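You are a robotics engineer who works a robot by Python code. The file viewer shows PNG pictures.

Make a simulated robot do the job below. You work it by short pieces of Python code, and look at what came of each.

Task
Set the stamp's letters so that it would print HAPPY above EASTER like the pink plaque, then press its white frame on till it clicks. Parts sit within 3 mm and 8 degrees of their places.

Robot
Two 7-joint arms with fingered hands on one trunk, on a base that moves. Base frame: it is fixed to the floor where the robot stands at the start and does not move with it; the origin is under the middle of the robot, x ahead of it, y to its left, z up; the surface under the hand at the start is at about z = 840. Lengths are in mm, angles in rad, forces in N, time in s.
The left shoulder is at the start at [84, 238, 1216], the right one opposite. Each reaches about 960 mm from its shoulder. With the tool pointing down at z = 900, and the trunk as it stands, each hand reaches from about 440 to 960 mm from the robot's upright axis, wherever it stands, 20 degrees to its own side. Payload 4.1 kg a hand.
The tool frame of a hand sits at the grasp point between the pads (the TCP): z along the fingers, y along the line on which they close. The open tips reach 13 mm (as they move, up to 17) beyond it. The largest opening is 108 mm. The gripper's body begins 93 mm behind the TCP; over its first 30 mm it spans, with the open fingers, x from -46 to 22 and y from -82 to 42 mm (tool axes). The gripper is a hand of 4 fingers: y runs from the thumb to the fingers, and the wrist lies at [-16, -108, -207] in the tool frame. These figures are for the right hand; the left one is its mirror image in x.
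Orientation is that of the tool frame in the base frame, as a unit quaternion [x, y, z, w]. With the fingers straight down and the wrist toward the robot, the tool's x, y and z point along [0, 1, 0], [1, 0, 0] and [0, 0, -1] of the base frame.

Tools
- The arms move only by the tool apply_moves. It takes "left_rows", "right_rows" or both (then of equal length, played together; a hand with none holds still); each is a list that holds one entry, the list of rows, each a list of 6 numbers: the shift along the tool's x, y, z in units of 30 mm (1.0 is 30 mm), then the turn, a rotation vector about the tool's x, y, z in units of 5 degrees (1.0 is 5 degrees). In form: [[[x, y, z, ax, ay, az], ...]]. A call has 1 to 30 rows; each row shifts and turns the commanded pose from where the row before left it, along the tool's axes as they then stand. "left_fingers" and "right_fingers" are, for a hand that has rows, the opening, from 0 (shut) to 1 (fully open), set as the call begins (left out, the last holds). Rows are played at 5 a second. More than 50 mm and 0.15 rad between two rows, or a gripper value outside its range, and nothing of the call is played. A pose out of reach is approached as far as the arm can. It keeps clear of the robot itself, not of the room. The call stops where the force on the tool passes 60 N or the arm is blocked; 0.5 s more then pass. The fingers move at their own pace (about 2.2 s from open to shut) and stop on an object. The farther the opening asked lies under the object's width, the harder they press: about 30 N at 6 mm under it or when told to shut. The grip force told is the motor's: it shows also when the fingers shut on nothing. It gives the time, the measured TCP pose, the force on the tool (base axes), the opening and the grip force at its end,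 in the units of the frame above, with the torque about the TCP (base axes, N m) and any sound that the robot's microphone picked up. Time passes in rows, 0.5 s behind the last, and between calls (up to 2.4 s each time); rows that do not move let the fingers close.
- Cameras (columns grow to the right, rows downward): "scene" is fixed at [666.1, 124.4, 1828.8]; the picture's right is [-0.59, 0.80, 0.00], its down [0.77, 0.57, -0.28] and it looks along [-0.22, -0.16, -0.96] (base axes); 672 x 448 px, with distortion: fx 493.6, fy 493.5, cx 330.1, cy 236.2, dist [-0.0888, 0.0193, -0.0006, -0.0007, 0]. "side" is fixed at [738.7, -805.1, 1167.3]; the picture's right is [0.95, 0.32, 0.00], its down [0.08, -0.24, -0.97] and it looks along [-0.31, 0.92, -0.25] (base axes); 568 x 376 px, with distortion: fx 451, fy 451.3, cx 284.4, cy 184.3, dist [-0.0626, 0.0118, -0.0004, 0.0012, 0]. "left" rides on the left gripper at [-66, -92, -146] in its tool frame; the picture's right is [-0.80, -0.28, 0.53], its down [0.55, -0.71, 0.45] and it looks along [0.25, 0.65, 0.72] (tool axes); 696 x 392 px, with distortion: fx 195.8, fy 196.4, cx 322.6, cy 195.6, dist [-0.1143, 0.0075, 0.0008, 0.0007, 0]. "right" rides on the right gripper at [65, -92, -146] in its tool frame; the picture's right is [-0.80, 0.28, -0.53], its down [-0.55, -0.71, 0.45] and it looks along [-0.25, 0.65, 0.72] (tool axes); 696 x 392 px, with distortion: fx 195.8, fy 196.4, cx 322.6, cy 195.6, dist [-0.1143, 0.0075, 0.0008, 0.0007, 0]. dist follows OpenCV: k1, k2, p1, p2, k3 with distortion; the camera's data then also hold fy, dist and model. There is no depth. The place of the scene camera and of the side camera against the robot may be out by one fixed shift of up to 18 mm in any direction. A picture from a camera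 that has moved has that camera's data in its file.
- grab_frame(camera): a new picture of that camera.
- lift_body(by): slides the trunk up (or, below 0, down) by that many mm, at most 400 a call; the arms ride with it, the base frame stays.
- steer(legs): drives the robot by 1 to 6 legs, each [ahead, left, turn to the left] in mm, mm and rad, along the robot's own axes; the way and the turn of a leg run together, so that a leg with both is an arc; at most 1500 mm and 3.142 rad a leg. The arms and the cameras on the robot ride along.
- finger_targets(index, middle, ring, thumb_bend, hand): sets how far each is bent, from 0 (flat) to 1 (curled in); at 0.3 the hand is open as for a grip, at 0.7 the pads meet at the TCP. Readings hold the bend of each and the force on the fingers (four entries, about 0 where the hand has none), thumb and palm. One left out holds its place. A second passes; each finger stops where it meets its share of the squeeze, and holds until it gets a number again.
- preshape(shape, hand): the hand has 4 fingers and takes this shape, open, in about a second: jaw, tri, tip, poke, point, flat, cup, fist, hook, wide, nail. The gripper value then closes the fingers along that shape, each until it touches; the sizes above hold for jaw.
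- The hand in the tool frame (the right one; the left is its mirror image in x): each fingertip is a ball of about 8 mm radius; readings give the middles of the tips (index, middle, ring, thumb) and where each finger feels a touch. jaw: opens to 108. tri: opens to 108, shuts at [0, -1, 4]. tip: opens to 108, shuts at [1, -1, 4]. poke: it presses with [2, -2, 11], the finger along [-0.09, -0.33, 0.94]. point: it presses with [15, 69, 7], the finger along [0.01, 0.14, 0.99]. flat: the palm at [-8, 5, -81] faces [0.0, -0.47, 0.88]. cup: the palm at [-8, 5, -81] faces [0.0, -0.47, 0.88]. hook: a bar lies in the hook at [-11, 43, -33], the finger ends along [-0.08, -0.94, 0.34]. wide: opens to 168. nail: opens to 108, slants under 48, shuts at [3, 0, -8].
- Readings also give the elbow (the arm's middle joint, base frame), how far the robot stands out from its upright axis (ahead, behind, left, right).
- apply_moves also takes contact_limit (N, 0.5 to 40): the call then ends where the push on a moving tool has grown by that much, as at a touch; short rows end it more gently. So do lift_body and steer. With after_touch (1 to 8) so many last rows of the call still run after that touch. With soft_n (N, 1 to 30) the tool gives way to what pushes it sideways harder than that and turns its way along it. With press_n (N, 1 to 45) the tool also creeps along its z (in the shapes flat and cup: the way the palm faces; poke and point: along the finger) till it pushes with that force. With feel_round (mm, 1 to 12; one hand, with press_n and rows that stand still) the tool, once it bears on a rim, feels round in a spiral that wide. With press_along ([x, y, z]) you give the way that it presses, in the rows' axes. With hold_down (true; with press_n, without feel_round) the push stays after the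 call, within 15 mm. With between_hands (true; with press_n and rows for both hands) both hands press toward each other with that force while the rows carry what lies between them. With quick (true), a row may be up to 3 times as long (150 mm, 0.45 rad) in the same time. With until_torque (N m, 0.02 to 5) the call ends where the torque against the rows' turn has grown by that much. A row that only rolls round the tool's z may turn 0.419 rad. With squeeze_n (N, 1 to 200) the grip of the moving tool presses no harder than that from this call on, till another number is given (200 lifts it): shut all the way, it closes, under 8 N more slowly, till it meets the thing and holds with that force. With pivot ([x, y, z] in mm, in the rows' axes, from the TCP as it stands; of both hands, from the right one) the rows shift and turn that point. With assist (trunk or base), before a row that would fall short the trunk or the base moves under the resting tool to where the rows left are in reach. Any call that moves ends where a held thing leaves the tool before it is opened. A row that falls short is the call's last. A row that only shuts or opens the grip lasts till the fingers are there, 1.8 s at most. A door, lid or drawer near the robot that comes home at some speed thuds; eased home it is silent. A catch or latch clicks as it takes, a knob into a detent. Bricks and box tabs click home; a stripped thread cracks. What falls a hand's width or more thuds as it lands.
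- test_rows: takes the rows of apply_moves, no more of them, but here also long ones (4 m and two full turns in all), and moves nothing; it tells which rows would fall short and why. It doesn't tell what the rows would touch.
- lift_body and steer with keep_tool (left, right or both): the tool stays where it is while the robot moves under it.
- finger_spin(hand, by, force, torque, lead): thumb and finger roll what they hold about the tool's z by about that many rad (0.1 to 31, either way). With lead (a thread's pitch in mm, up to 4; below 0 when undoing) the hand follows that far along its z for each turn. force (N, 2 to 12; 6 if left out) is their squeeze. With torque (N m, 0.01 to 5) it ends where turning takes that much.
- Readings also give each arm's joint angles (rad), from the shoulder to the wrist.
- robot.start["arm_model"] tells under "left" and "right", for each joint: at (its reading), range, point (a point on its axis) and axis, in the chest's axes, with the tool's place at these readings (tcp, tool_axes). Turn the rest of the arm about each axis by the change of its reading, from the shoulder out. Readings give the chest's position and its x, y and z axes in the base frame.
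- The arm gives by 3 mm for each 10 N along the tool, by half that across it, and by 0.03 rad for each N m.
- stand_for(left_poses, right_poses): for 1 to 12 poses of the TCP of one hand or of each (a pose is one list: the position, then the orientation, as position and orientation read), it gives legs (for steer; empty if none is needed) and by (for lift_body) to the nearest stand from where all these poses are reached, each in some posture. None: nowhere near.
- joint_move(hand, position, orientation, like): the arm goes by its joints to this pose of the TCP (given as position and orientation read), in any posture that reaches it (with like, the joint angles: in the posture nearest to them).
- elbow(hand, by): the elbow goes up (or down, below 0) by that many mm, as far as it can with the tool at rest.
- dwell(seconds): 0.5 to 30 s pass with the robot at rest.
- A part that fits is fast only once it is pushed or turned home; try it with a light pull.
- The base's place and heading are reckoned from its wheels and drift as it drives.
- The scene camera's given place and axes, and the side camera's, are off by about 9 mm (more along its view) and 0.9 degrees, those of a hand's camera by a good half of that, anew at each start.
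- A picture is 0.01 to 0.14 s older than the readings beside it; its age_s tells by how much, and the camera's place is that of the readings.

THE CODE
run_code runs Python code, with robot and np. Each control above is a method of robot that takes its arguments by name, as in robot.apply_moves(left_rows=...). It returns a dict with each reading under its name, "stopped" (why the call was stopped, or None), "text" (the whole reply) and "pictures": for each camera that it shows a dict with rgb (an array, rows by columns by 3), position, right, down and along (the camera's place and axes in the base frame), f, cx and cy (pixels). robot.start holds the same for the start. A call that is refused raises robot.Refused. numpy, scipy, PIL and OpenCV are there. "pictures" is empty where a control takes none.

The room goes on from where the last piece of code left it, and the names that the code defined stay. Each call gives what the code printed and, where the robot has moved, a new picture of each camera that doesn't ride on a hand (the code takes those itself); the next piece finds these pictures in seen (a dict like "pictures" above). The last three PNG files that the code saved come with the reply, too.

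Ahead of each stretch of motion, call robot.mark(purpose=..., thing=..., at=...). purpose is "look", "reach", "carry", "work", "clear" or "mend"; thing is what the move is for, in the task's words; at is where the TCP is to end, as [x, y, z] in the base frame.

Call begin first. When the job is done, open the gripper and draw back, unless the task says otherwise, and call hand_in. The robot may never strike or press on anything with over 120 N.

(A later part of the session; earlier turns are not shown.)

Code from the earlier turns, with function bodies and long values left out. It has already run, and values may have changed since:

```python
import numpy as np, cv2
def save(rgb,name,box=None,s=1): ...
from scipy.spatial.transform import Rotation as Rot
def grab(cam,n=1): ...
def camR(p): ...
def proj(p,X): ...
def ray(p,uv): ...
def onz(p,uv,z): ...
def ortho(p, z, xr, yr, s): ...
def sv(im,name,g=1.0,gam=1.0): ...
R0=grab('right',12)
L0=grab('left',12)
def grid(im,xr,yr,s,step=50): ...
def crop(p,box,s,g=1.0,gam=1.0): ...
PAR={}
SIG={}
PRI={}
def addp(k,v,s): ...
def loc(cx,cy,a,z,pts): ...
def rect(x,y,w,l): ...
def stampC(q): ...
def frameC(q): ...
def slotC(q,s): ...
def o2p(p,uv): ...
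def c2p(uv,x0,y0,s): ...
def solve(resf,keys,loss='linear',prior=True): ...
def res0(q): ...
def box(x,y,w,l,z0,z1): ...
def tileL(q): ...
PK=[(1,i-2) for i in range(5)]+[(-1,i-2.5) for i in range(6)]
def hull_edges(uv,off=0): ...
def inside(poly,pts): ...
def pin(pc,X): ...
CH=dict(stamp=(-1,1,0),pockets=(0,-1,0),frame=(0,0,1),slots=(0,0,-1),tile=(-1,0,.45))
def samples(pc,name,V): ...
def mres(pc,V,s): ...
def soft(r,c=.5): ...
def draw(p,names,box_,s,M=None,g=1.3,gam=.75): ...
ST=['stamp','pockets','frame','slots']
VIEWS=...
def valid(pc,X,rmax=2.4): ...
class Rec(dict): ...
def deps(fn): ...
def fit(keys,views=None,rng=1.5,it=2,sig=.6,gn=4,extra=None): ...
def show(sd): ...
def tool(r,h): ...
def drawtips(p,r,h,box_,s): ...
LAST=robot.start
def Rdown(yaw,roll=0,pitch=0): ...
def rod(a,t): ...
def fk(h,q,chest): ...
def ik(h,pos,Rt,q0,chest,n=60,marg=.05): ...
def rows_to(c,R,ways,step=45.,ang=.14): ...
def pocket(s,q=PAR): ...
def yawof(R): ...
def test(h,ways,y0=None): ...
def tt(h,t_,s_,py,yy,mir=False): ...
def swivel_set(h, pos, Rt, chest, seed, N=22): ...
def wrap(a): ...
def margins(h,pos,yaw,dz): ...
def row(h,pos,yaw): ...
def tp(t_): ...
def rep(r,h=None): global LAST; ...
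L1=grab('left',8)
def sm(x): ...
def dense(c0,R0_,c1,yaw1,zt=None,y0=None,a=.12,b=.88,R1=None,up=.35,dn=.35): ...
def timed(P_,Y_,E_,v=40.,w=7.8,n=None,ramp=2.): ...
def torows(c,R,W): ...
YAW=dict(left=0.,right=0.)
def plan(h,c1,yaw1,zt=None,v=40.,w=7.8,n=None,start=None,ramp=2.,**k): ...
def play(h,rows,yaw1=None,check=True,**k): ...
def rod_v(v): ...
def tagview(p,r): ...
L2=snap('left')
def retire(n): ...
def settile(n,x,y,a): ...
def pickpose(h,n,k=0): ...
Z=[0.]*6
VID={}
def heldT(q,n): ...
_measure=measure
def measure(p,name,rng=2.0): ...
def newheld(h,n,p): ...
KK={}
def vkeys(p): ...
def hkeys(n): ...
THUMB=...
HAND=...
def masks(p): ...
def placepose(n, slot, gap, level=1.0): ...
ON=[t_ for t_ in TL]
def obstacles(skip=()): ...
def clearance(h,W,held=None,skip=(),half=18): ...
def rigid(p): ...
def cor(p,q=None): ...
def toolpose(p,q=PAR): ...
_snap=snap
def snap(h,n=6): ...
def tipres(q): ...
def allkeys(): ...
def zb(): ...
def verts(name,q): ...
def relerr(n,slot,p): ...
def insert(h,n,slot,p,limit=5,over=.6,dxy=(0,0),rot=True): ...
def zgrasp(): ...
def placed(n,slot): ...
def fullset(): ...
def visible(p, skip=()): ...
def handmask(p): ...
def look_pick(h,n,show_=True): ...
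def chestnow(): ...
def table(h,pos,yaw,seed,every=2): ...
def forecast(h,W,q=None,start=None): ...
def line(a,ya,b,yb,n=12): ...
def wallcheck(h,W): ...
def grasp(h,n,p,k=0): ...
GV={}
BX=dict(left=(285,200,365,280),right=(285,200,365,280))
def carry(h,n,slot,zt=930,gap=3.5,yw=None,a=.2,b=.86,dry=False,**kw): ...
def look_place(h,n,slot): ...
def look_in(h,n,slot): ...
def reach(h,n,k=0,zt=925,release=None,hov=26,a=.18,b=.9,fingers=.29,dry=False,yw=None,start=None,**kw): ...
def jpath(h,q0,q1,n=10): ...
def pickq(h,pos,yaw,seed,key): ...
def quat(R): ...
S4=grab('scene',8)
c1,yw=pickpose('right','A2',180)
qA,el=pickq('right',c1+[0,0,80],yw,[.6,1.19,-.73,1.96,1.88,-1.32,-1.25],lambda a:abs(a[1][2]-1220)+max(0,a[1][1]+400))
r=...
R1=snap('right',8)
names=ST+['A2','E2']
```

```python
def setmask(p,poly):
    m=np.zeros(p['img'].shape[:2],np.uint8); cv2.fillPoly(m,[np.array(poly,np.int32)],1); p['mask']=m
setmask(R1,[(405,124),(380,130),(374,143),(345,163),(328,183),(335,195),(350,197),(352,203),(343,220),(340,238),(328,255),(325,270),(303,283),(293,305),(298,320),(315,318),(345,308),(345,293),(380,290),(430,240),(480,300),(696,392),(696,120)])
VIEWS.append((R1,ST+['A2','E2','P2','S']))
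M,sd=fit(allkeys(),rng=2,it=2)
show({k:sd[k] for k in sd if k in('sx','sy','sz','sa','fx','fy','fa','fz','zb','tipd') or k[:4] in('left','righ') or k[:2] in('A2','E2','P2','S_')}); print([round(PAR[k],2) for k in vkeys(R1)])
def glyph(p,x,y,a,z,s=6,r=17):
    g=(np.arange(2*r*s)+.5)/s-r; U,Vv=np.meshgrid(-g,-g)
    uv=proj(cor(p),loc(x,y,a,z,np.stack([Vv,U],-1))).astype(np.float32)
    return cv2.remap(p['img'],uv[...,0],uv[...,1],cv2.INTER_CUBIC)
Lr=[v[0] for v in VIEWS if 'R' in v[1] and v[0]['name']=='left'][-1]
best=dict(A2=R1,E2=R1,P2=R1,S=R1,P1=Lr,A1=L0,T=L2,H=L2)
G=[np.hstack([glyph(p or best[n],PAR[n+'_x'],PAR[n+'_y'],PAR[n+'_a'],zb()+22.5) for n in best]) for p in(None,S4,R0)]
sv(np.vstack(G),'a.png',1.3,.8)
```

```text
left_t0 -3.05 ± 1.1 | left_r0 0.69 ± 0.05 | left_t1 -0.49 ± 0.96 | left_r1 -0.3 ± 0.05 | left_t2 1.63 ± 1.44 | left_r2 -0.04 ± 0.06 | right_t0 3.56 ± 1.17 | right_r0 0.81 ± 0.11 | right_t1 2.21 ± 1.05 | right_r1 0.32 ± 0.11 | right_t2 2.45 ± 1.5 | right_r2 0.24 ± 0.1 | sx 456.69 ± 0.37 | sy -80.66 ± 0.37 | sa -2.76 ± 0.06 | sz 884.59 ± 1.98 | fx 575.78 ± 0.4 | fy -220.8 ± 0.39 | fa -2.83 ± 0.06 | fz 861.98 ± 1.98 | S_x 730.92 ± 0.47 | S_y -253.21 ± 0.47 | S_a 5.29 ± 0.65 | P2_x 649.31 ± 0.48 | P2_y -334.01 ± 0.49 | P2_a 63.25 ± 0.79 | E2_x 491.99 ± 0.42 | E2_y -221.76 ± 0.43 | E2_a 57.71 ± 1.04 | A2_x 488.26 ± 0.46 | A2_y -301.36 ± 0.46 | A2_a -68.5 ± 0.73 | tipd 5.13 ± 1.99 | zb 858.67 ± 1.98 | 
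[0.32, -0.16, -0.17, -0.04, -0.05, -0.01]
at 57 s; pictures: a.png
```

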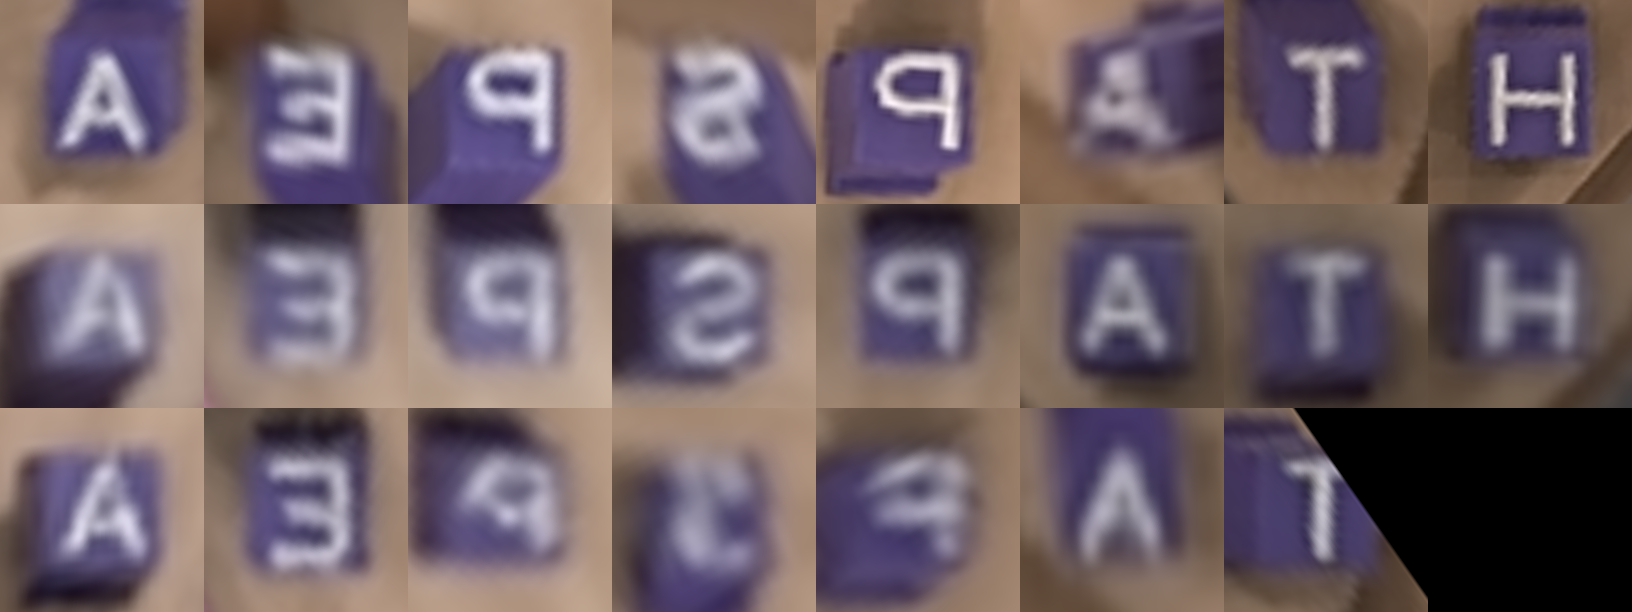

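```python
c1,yw=pickpose('right','A2',180)
rows,W=plan('right',c1+[0,0,26],yw,n=7,start=toolpose(R1))
r=play('right',rows,yw,fingers=.29)
V=snap('right'); V['full']=fullset()
sv(np.hstack([draw(V,ST+['A2','E2'],(230,110,420,330),5),drawtips(V,LAST,'right',(280,170,390,280),10)[:,:700]]),'a.png')
```

```text
t 60.6 stopped: None
  right [ 486.7 -299.9  900.1] yaw 111.79 tilt [-0.16  0.2 ] F [-0.4, -0.5, -1.5] w 32.6 g 0.1 
    q [0.534, 1.087, -0.78, 1.85, 1.768, -1.274, -1.337] el [247.6, -553.3, 1193.3] 
    tips [[-0.7, 22.3, 3.9], [-10.6, -4.0, -51.4], [-26.9, -7.3, -59.6], [-1.9, -24.7, 3.1]] [0.0, 0.0, 0.1, 0.1, 0.0, 0.0]
  # right joints allow a turn about the tool's z of: [3.491, -2.443]
  # stops so far: 1
at 61 s; pictures: scene, side, a.png
```

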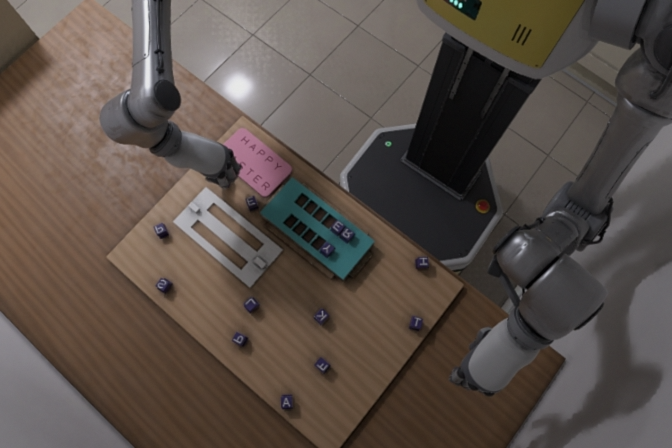

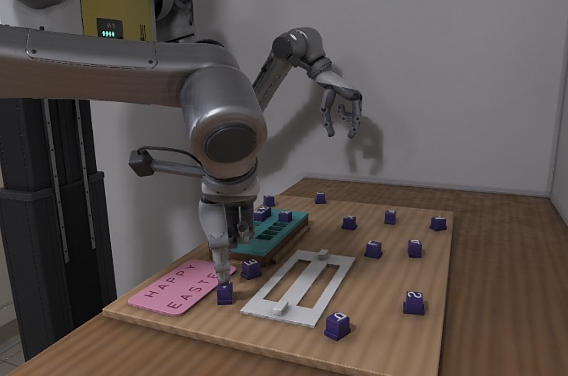

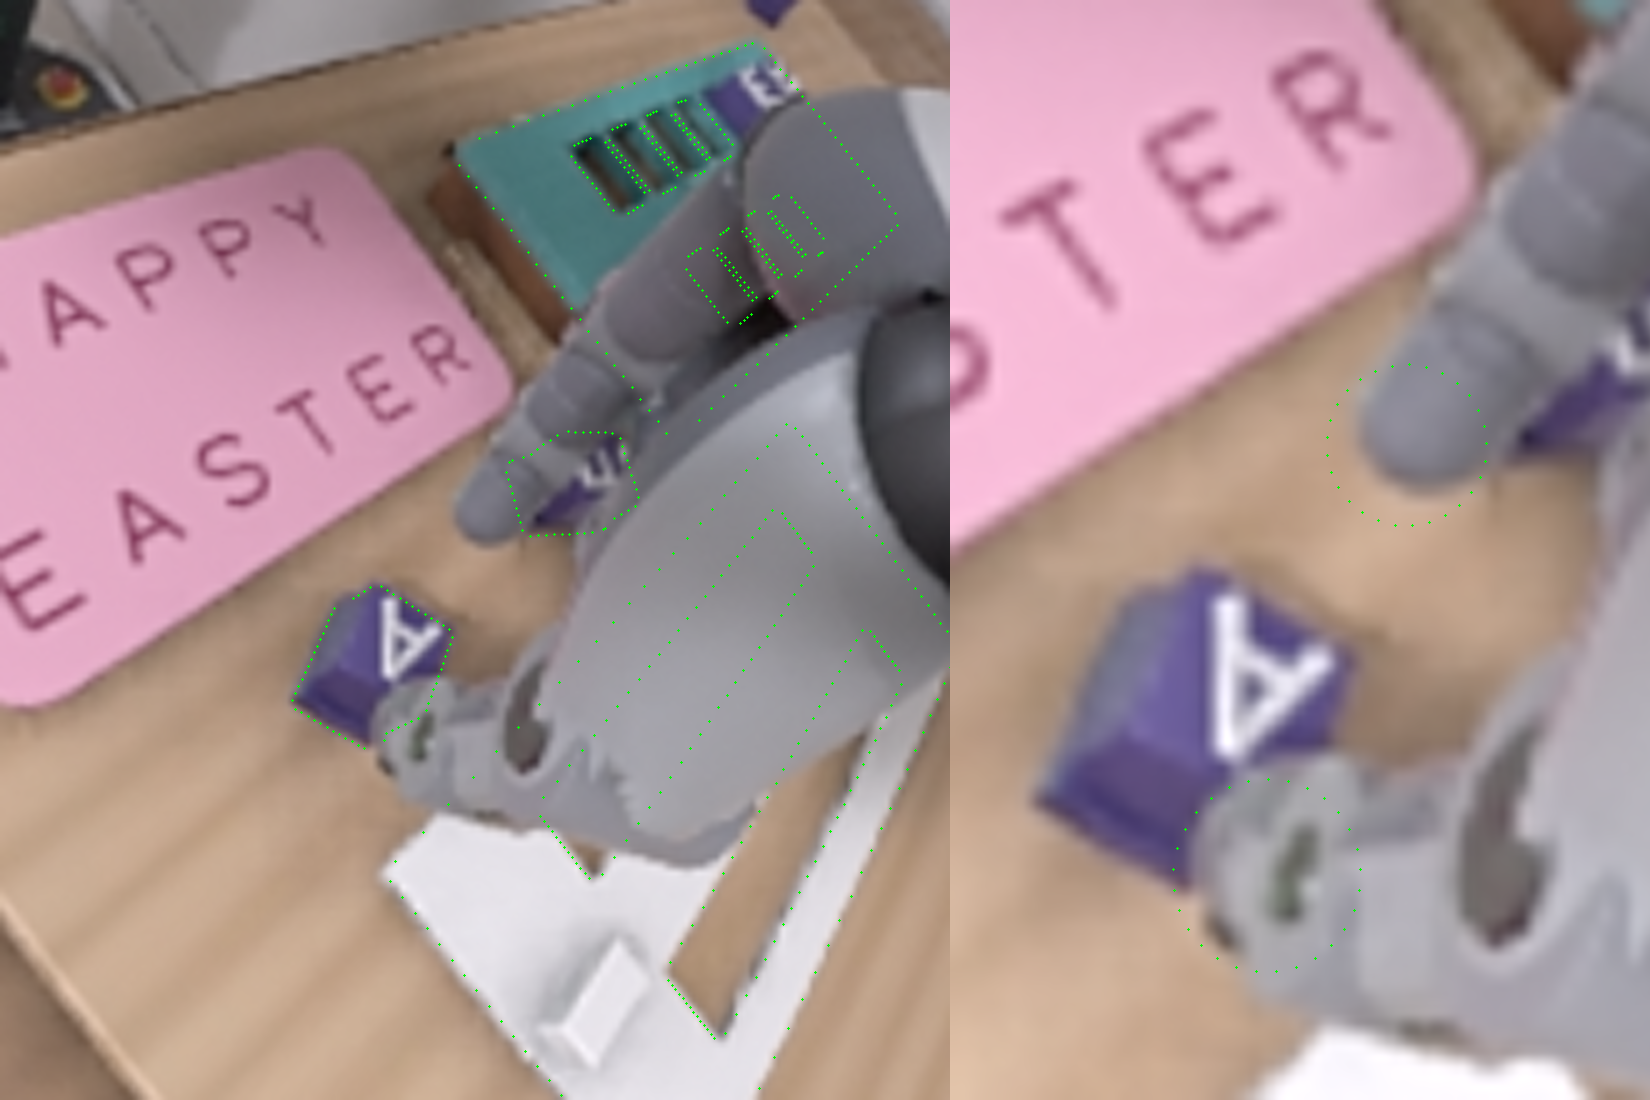

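```python
def mir(P_): return np.c_[645-P_[:,0],P_[:,1]-1].astype(np.float32)
THUMB['right']=mir(THUMB['left']); HAND['right']=mir(HAND['left'])
OPEN=dict(right=np.r_[c2p([(900,80),(790,88),(738,155),(596,276),(496,412),(448,500),(463,550),(530,548),(568,545),(552,622),(500,672),(410,672),(366,720),(374,783),(418,816),(540,834),(700,872),(762,834),(950,675)],230,110,5),[(480,300),(700,395),(700,120)]].astype(np.float32))
OPEN['left']=mir(OPEN['right']); OPEN['left'][-2:,0]=-5
def measure(p,name,rng=2.0):
    s=_measure(p,name,rng,ch=CH['held']) if '@' in name else _measure(p,name,rng)
    if s is None or 'id' not in p: return s
    polys=[p['thumb']] if '@' in name else [p[k] for k in('thumb','hand','open') if p.get(k) is not None]
    ok=np.ones(len(s),bool)
    for poly in polys: ok&=inside(poly,s[:,3:5])<-.7
    if name in('pockets','stamp','frame','slots'):
        for poly in occluders(p): ok&=inside(poly,s[:,3:5])<-1.2
    return s[ok] if ok.any() else None
def occluders(p):
    if 'occ' not in p:
        pc=cor(p); p['occ']=[]
        for k in p.get('full',()):
            r_,i_=PK[k]; V_=loc(PAR['sx'],PAR['sy'],PAR['sa'],PAR['sz'],box(r_*PAR['pr'],i_*PAR['pp'],20,20.5,0,16))
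            if valid(pc,V_,3).any(): p['occ'].append(cv2.convexHull(proj(pc,V_).astype(np.float32)))
    return p['occ']
def snap(h,n=6):
    p=_snap(h,n); rigid(p); p['open']=OPEN[h]; return p
for p,_ in VIEWS:
    if 'id' in p and p['id'] not in(L0['id'],R0['id'],L1['id'],R1['id']): p['open']=OPEN[p['name']]
def visible(p,skip=()):
    pc=cor(p); o=[]
    for n in ON:
        if n in skip: continue
        X=np.array([[PAR[n+'_x'],PAR[n+'_y'],zb()+10]]); uv=proj(pc,X)
        if valid(pc,X,1.9)[0] and inside(OPEN[p['name']],uv)[0]<-8 and np.linalg.norm(X-pc['position'])<380: o.append(n)
    return o
V=look_pick('right','A2')
g=grasp('right','A2',V,180)
```

```text
view [0.69, 0.33, -0.99, 0.02, -0.07, -0.03] tile [ 488.26 -301.36  -68.5 ] -> [488.26, -301.23, -68.33]
t 61.8 stopped: None
  right [ 488.7 -298.5  872.9] yaw 111.79 tilt [-0.18 -0.27] F [-0.1, 0.3, 0.0] w 32.1 g 0.1 
    q [0.515, 1.049, -0.798, 1.799, 1.738, -1.253, -1.379] el [247.1, -544.1, 1179.4] 
    tips [[-0.1, 23.2, 4.0], [-10.6, -4.0, -51.4], [-27.0, -7.9, -59.1], [-1.9, -23.8, 2.7]] [0.0, 0.1, 0.0, 0.0, 0.0, 0.1]
  # right joints allow a turn about the tool's z of: [3.665, -3.142]
  # stops so far: 1
t 63.3 stopped: None
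  right [ 488.8 -298.4  873. ] yaw 111.79 tilt [-0.18 -0.27] F [0.3, 0.0, 0.0] w 19.5 g 14.9 
    q [0.515, 1.049, -0.798, 1.799, 1.737, -1.253, -1.379] el [247.1, -543.9, 1178.4] 
    tips [[0.2, 16.2, 4.1], [-9.6, -4.3, -55.8], [-27.0, -7.9, -64.8], [0.1, -14.0, 3.7]] [13.3, 0.0, 0.0, 0.1, 13.3, 0.0]
  # right_touch: [[0.4, 11.7, 3.0], -, -, [-0.1, -9.3, 2.9]]
  # right joints allow a turn about the tool's z of: [3.665, -3.142]
  # stops so far: 1
prior [0.96, -2.06, 14.7, 0.18, 0.29, 0.09]
hA2_t0 1.34 ± 0.22 | hA2_t1 -0.97 ± 0.91 | hA2_t2 14.69 ± 0.39 | hA2_r0 0.42 ± 2.56 | hA2_r1 -0.55 ± 1.01 | hA2_r2 -0.79 ± 1.28 |
at 63 s; pictures: scene, side, a.png
```

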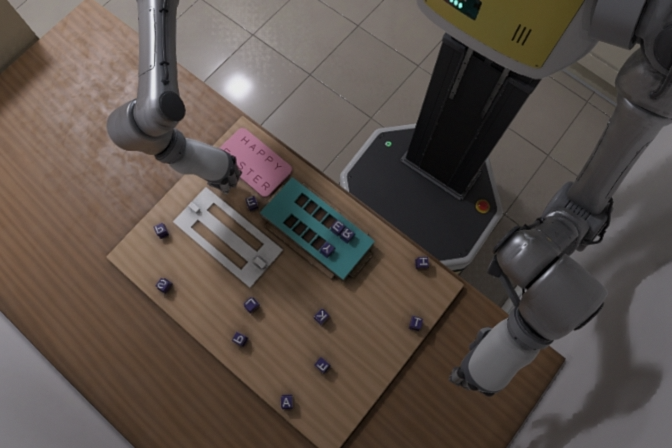

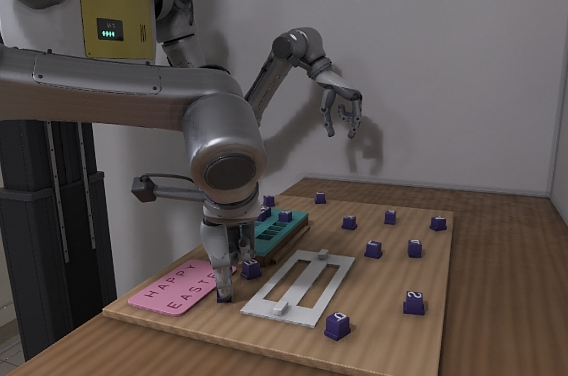

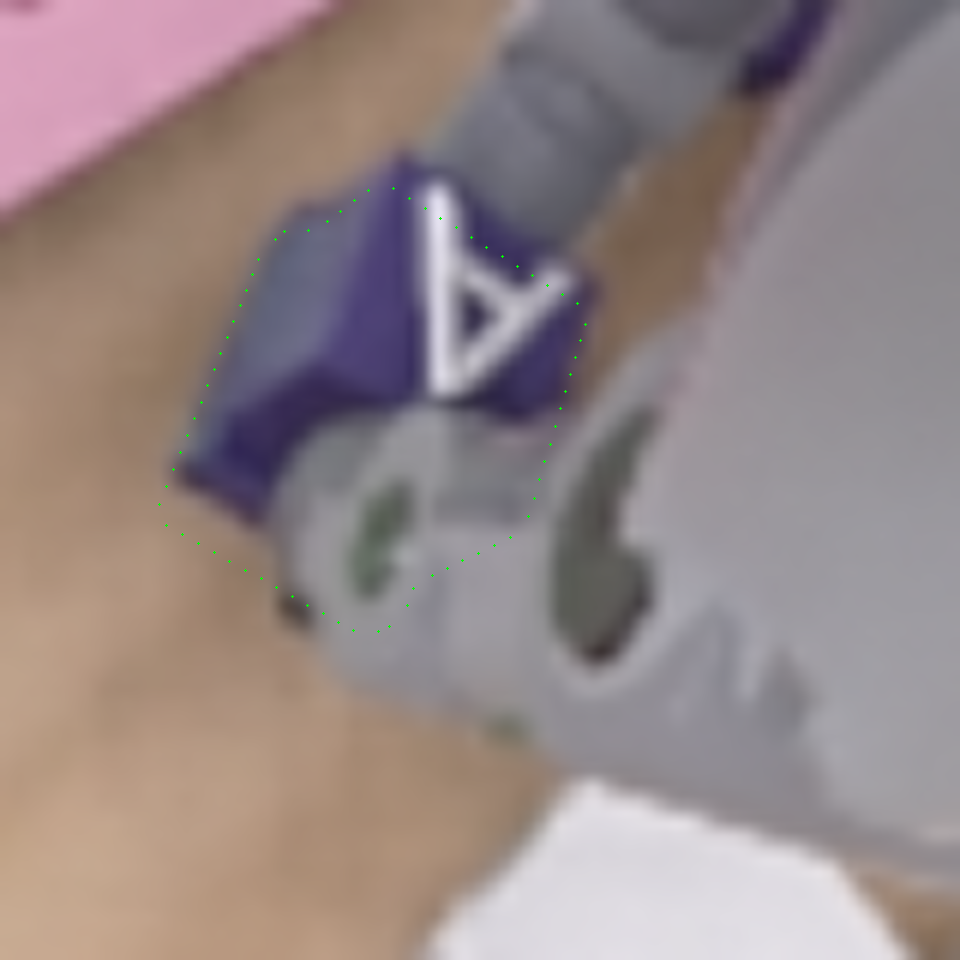

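```python
def masks(p):
    h=p['name']; c,R=toolpose(p); pc=cor(p); tip=np.array(p['r'][h+'_fingertips'][3]); ref=np.array([.4 if h=='left' else -.4,-17.6,2.])
    d=np.clip(proj(pc,c+R@np.r_[ref[0],tip[1],ref[2]])-proj(pc,c+R@ref),-4,4).astype(np.float32)
    p['thumb']=THUMB[h]+d; p['hand']=HAND[h]+d; VID[p['id']]=p
def fitheld(h,n,g):
    hn=newheld(h,n,g); tips=np.array(g['r'][h+'_fingertips']); y0=(tips[0,1]+tips[3,1])/2+.8
    print('prior',[round(PAR[k_],2) for k_ in hkeys(hn)],'y from tips',round(y0,2))
    PAR[hn+'_t1']=PRI[hn+'_t1']=y0; SIG[hn+'_t0']=1.5; nm=hn+'@'+g['id']
    fit(hkeys(hn),[(g,[nm])],rng=3,it=3); M,sd=fit(hkeys(hn),[(g,[nm])],rng=1.5,it=2); show(sd)
    s=M[0][1][0][1]; print('n',len(s),'rms',mres(cor(g),verts(nm,PAR),s).std().round(2))
    GV[n]=g; return draw(g,[nm],BX[h],10)
def grasp(h,n,p,k=0):
    c1,yw=pickpose(h,n,k); yw+=360*round((YAW[h]-yw)/360)
    rows,W=plan(h,c1,yw,v=11,ramp=1,start=toolpose(p),zt=toolpose(p)[0][2],a=0,b=.5,dn=1.)
    r=play(h,rows,yw)
    if abs(np.array(r[h+'_ft_force'])).max()>4: raise RuntimeError('force')
    r=play(h,[Z],check=False,fingers=0.,squeeze_n=15)
    if not 14<r[h+'_gripper_width']<23: raise RuntimeError('grip')
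    g=snap(h); g['full']=fullset(); masks(g)
    fit(vkeys(g),[(g,ST+visible(g,[n]))],rng=2,it=2)
    sv(fitheld(h,n,g),'b.png')
    return g
masks(g); sv(fitheld('right','A2',g),'b.png')
carry('right','A2','A_e',yw=177,dry=True,a=.15,b=.8,up=.3,dn=.3)
```

```text
prior [0.96, -2.06, 14.7, 0.18, 0.29, 0.09] y from tips 1.9
hA2_t0 1.3 ± 0.21 | hA2_t1 2.33 ± 0.41 | hA2_t2 14.8 ± 0.37 | hA2_r0 0.97 ± 1.75 | hA2_r1 0.08 ± 0.89 | hA2_r2 0.34 ± 1.0 | 
n 49 rms 0.31
rows 12 clear {'stamp': (np.float64(6.8), 11)}
  forecast elbow end [ 378. -402. 1148.] max y -402 min y -555 min z 1148 wall gap 811 margin 0.25
every row is in reach
right fingertips at the last pose, as now bent (base frame): [[417.0, -113.0, 897.0], [437.0, -104.0, 957.0], [442.0, -87.0, 965.0], [447.0, -114.0, 898.0]]
at 63 s; pictures: scene, side, b.png
```

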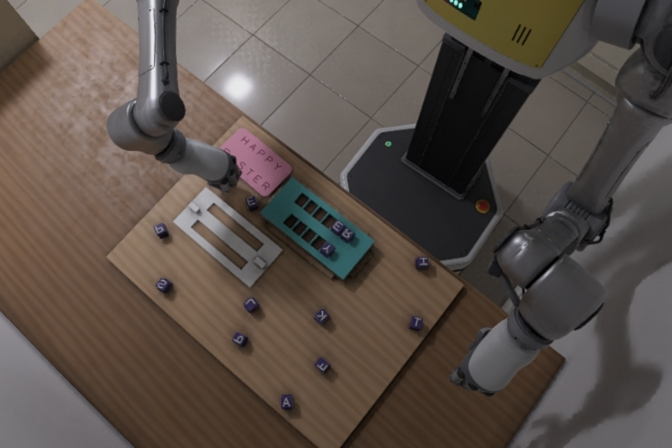

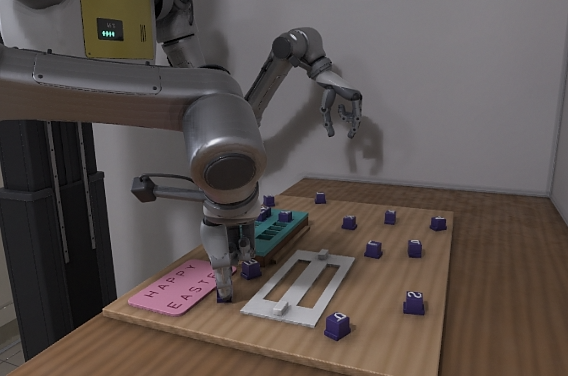

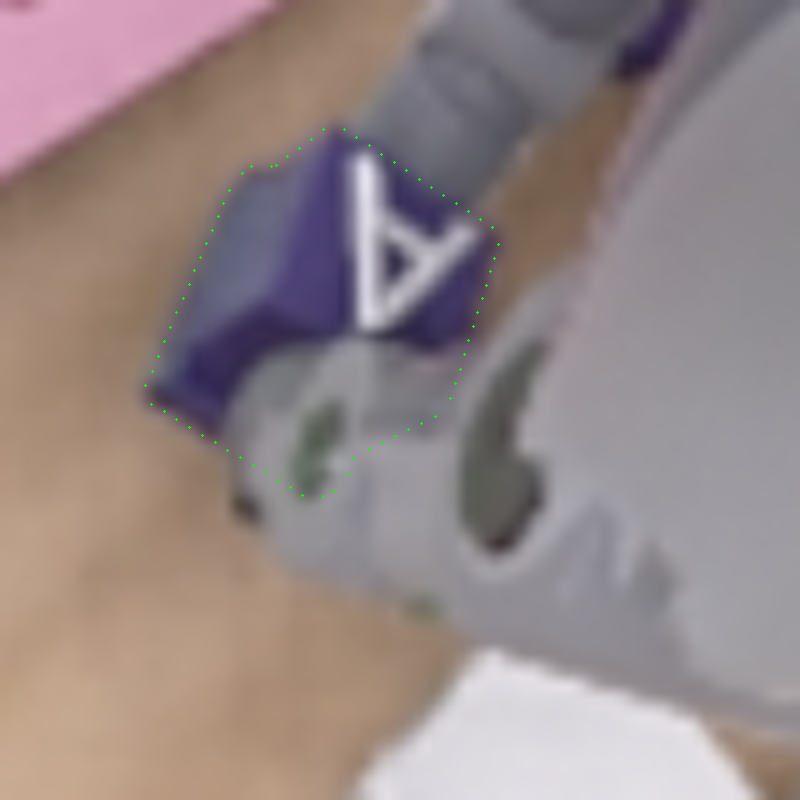

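```python
V=carry('right','A2','A_e',yw=177,a=.15,b=.8,up=.3,dn=.3)
```

```text
rows 12 clear {'stamp': (np.float64(6.8), 11)}
  forecast elbow end [ 378. -402. 1148.] max y -402 min y -555 min z 1148 wall gap 811 margin 0.25
t 66.9 stopped: None
  right [ 433.5 -111.7  900.8] yaw 177.25 tilt [-0.16  0.  ] F [-0.5, -0.2, -0.1] w 19.4 g 14.9 
    q [0.841, 0.63, -1.105, 1.885, 1.663, -1.747, -1.723] el [371.6, -400.8, 1148.2] 
    tips [[0.2, 16.2, 4.1], [-9.3, -3.0, -62.8], [-26.6, -3.9, -71.2], [-0.2, -14.2, 1.8]] [13.4, 0.0, 0.0, 0.0, 13.3, 0.0]
  # right_touch: [[1.0, 10.4, 2.9], -, -, [0.8, -8.8, 3.1]]
  # right joints allow a turn about the tool's z of: [4.014, -2.618]
  # stops so far: 1
view [-0.43, -1.68, -0.94, -0.19, 0.1, -0.0] [np.float64(0.06), np.float64(0.06), np.float64(0.12), np.float64(0.05), np.float64(0.09), np.float64(0.03)]
hA2_t0 1.41 ± 0.19 | hA2_t1 2.23 ± 0.31 | hA2_t2 14.85 ± 0.32 | hA2_r0 1.27 ± 1.18 | hA2_r1 -0.04 ± 0.97 | hA2_r2 0.64 ± 0.89 | 
rel (array([1.28, 0.13, 1.79]), array([ 0.17,  1.03, -0.67]))
at 67 s; pictures: scene, side, a.png
```

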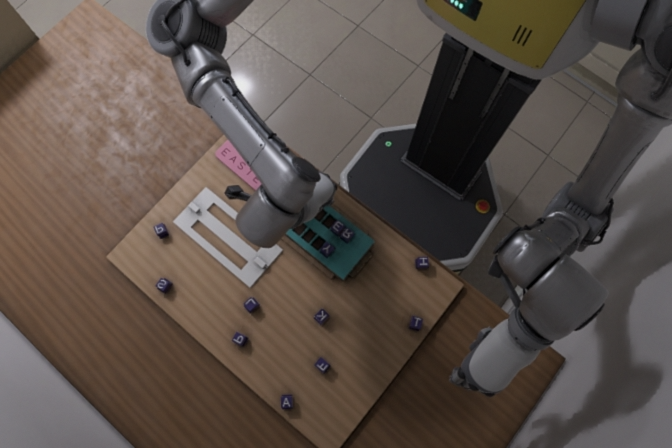

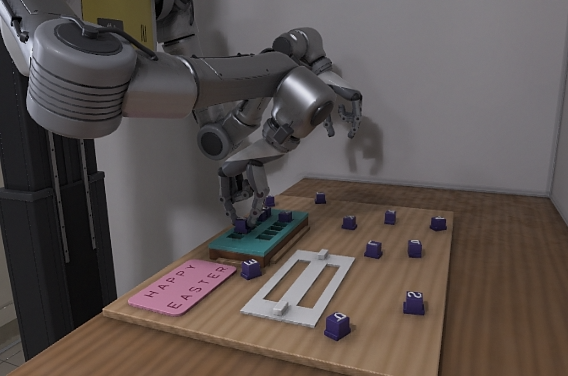

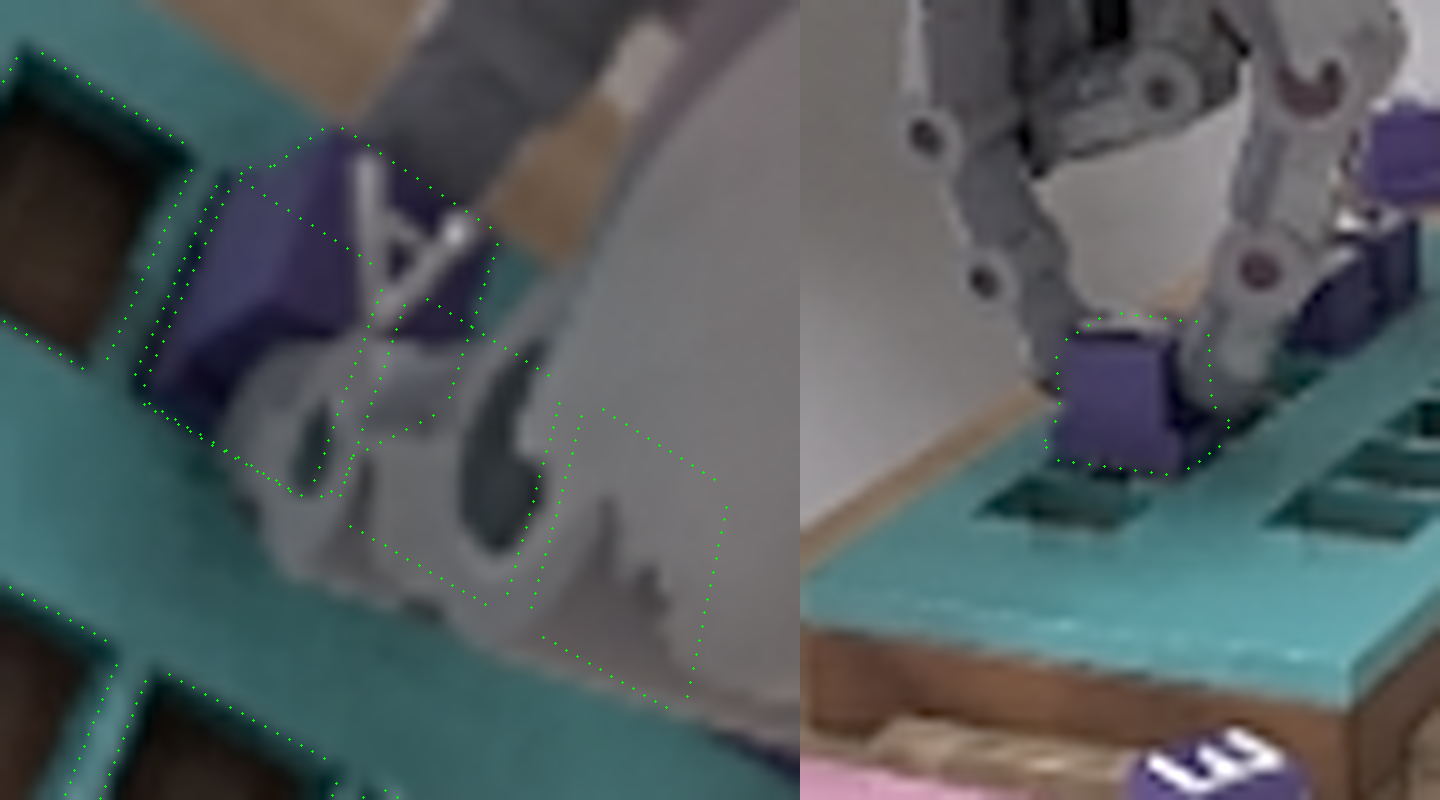

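```python
r=insert('right','A2','A_e',V,over=1.0); V=look_in('right','A2','A_e')
```

```text
t 68.9 stopped: stopped in row 7 (right hand): the force on the tool changed by as much as was asked; the commanded pose now lies on the row's line, as far along as the tool got
  right [ 432.5 -112.   898.8] yaw 178.05 tilt [-0.15  0.65] F [0.3, 0.3, 2.7] w 19.8 g 14.7 
    q [0.841, 0.623, -1.115, 1.885, 1.653, -1.751, -1.726] el [369.8, -399.4, 1147.4] 
    tips [[0.3, 16.1, 2.9], [-9.3, -3.0, -62.8], [-26.6, -3.9, -71.2], [-0.1, -14.9, 1.9]] [13.6, 0.0, 0.0, 0.1, 13.4, 0.0]
  # right_touch: [[0.1, 10.5, 3.0], -, -, [0.1, -8.5, 1.5]]
  # right joints allow a turn about the tool's z of: [4.014, -2.618]
  # stops so far: 1
  # stopped in row 7 (right hand): the force on the tool changed by as much as was asked; the commanded pose now lies on the row's line, as far along as the tool got
rel (array([-0.35, -0.02, -1.26]), array([0.64, 1.19, 0.16]))
at 69 s; pictures: scene, side, a.png
```

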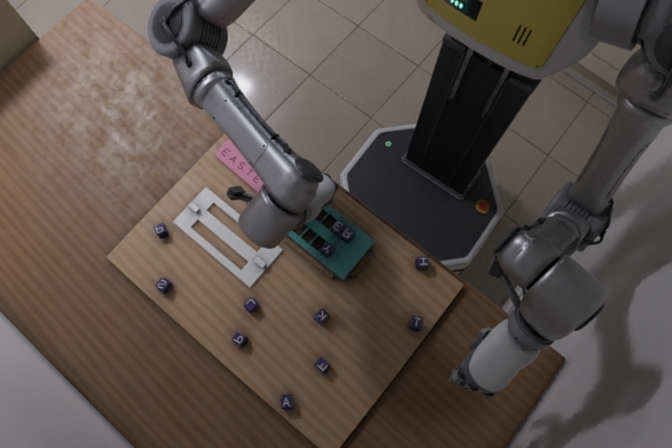

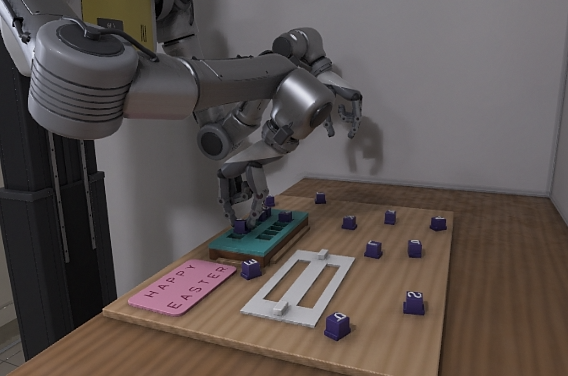

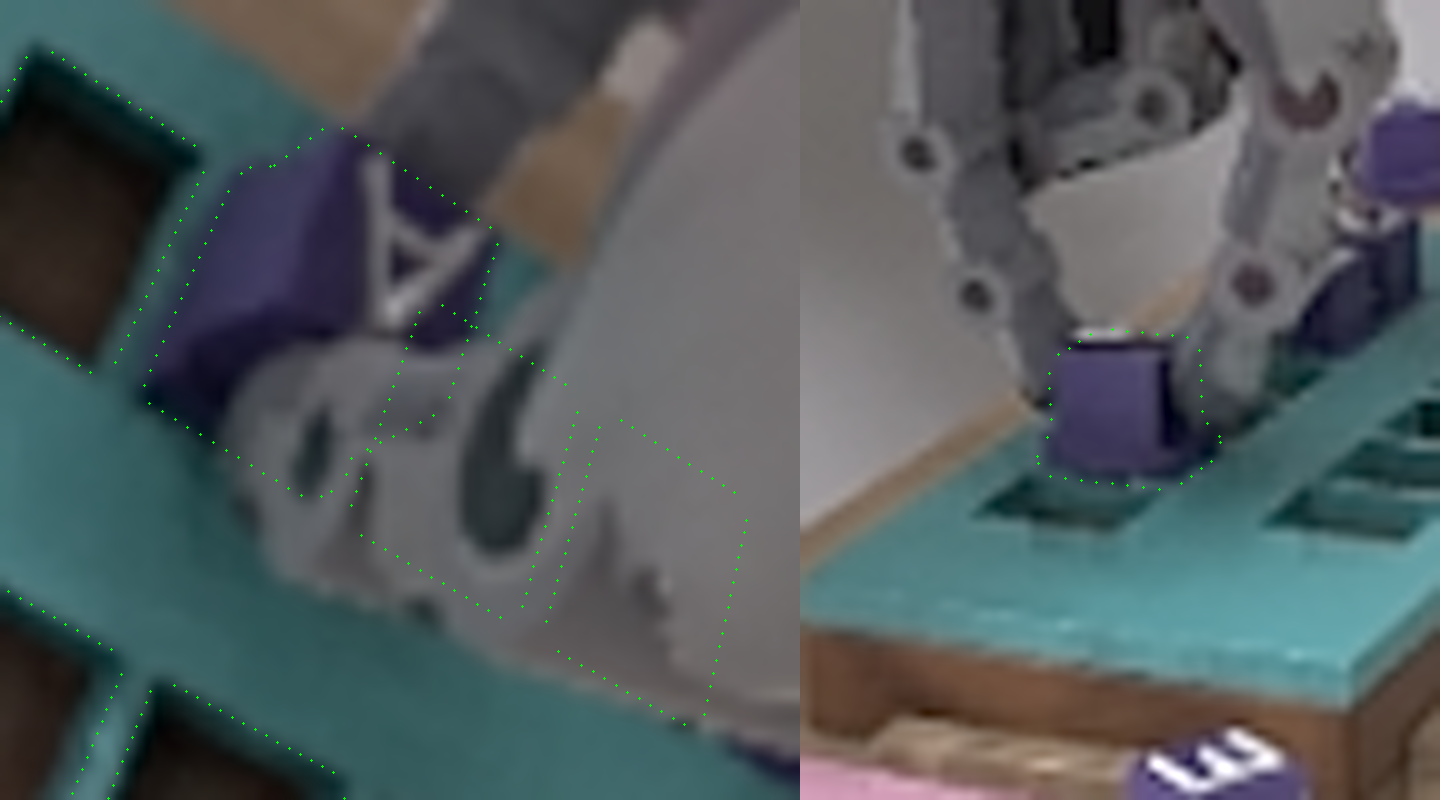

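```python
nm='hA2@'+V['id']
for i in range(3):
    for s,sg in(('t',[1.5,1,.8]),('r',[3,8,2])): k=f'hA2_{s}{i}'; PRI[k]=PAR[k]; SIG[k]=sg[i]
fit(hkeys('hA2'),[(V,[nm])],rng=2.,it=3); M,sd=fit(hkeys('hA2'),[(V,[nm])],rng=1.5,it=2); show(sd); print(relerr('A2','A_e',V))
Vh=[v[0] for v in VIEWS if v[0]['name']=='right'][-1]
sv(np.hstack([crop(Vh,(290,205,345,255),14,1.5,.7),crop(V,(290,205,345,255),14,1.5,.7)]),'a.png')
sv(np.hstack([draw(V,[nm],(290,205,345,255),14,g=1.5,gam=.7),draw(V,ST,(230,160,370,300),5)]),'b.png')
```

```text
hA2_t0 2.31 ± 0.28 | hA2_t1 2.24 ± 0.58 | hA2_t2 14.75 ± 0.67 | hA2_r0 1.66 ± 1.97 | hA2_r1 4.09 ± 1.34 | hA2_r2 1.46 ± 1.08 | 
(array([-0.4 , -0.91, -1.15]), array([ 4.77,  1.61, -0.66]))
at 69 s; pictures: a.png, b.png
```

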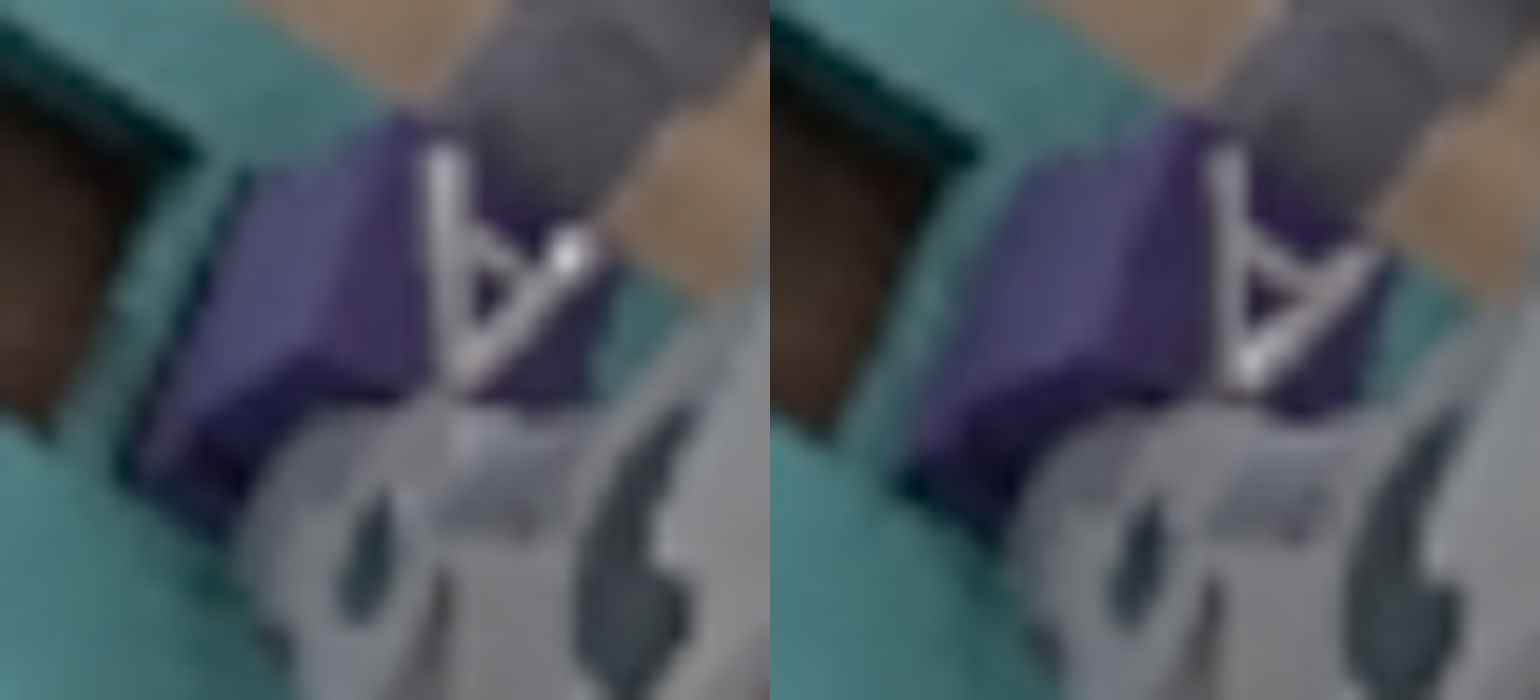

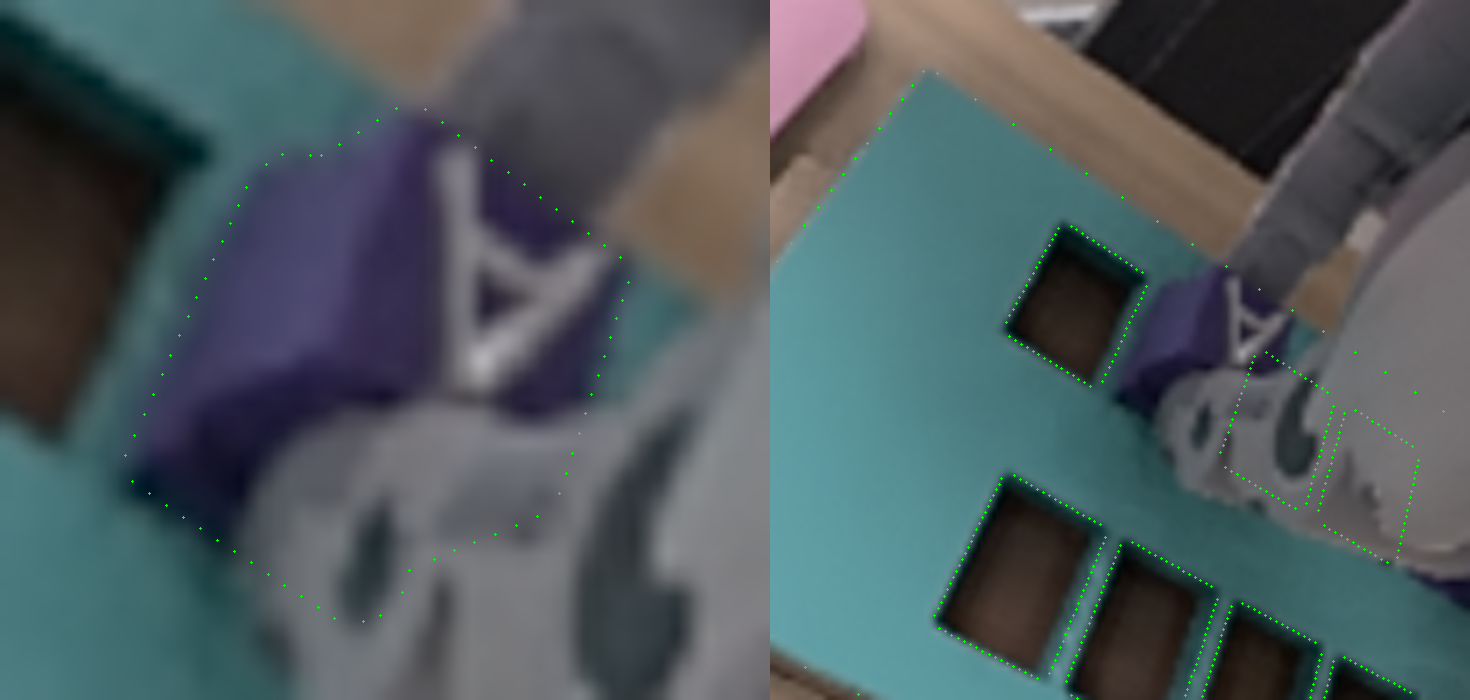

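```python
def insert(h,n,slot,p,limit=4,over=1.,dxy=(0,0),gain=.8,thr=(1.5,2.,.7),lift=None):
    c,R=toolpose(p); e,er=relerr(n,slot,p); t,Rh=heldT(PAR,'h'+n)
    er=np.array(er); er=np.where(abs(er)>np.array(thr),er,0)
    Ra=Rot.from_euler('z',PAR['sa']+KK.get(n,0),degrees=True).as_matrix()
    R1=rod_v(-Ra@np.radians(er))@R
    top=pocket(slot)+[dxy[0]+(1-gain)*e[0],dxy[1]+(1-gain)*e[1],0]-R1@t
    z0=e[2]; zs=[min(z0,max(1.5,z0-2.))] if lift is None else [lift,lift]
    while zs[-1]>1.6: zs.append(max(zs[-1]-3,1.5))
    if len(zs)==1: zs.append(min(zs[-1],1.))
    zs+=[-.3,-1.8,-3.5,-5.2,-6-over]
    W=[(top+[0,0,z],R1) for z in zs]
    if lift is not None: W=[(c+[0,0,lift-z0],R)]+W
    return play(h,torows(c,R,W),contact_limit=limit)
r=insert('right','A2','A_e',V,gain=1.,lift=1.0,thr=(1,1,.5),dxy=(.05,.05)); V=look_in('right','A2','A_e')
```

```text
t 71.6 stopped: stopped in row 8 (right hand): the force on the tool changed by as much as was asked; the commanded pose now lies on the row's line, as far along as the tool got
  right [ 431.8 -114.   893.3] yaw 178.68 tilt [-1.43 -4.6 ] F [-0.2, 1.1, 0.2] w 20.1 g 14.7 
    q [0.855, 0.667, -1.141, 1.871, 1.707, -1.667, -1.831] el [370.8, -411.5, 1158.4] 
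    tips [[0.3, 16.1, 2.9], [-9.3, -3.0, -62.8], [-26.6, -3.9, -71.2], [0.3, -13.9, 2.5]] [13.9, 0.0, 0.0, 0.0, 12.9, 0.1]
  # right_touch: [[0.3, 11.0, 2.5], -, -, [0.1, -8.9, 2.2]]
  # right joints allow a turn about the tool's z of: [4.189, -2.618]
  # stops so far: 1
  # stopped in row 8 (right hand): the force on the tool changed by as much as was asked; the commanded pose now lies on the row's line, as far along as the tool got
rel (array([-0.15, -0.64, -6.41]), array([-0.38,  0.11, -0.14]))
at 72 s; pictures: scene, side, a.png
```

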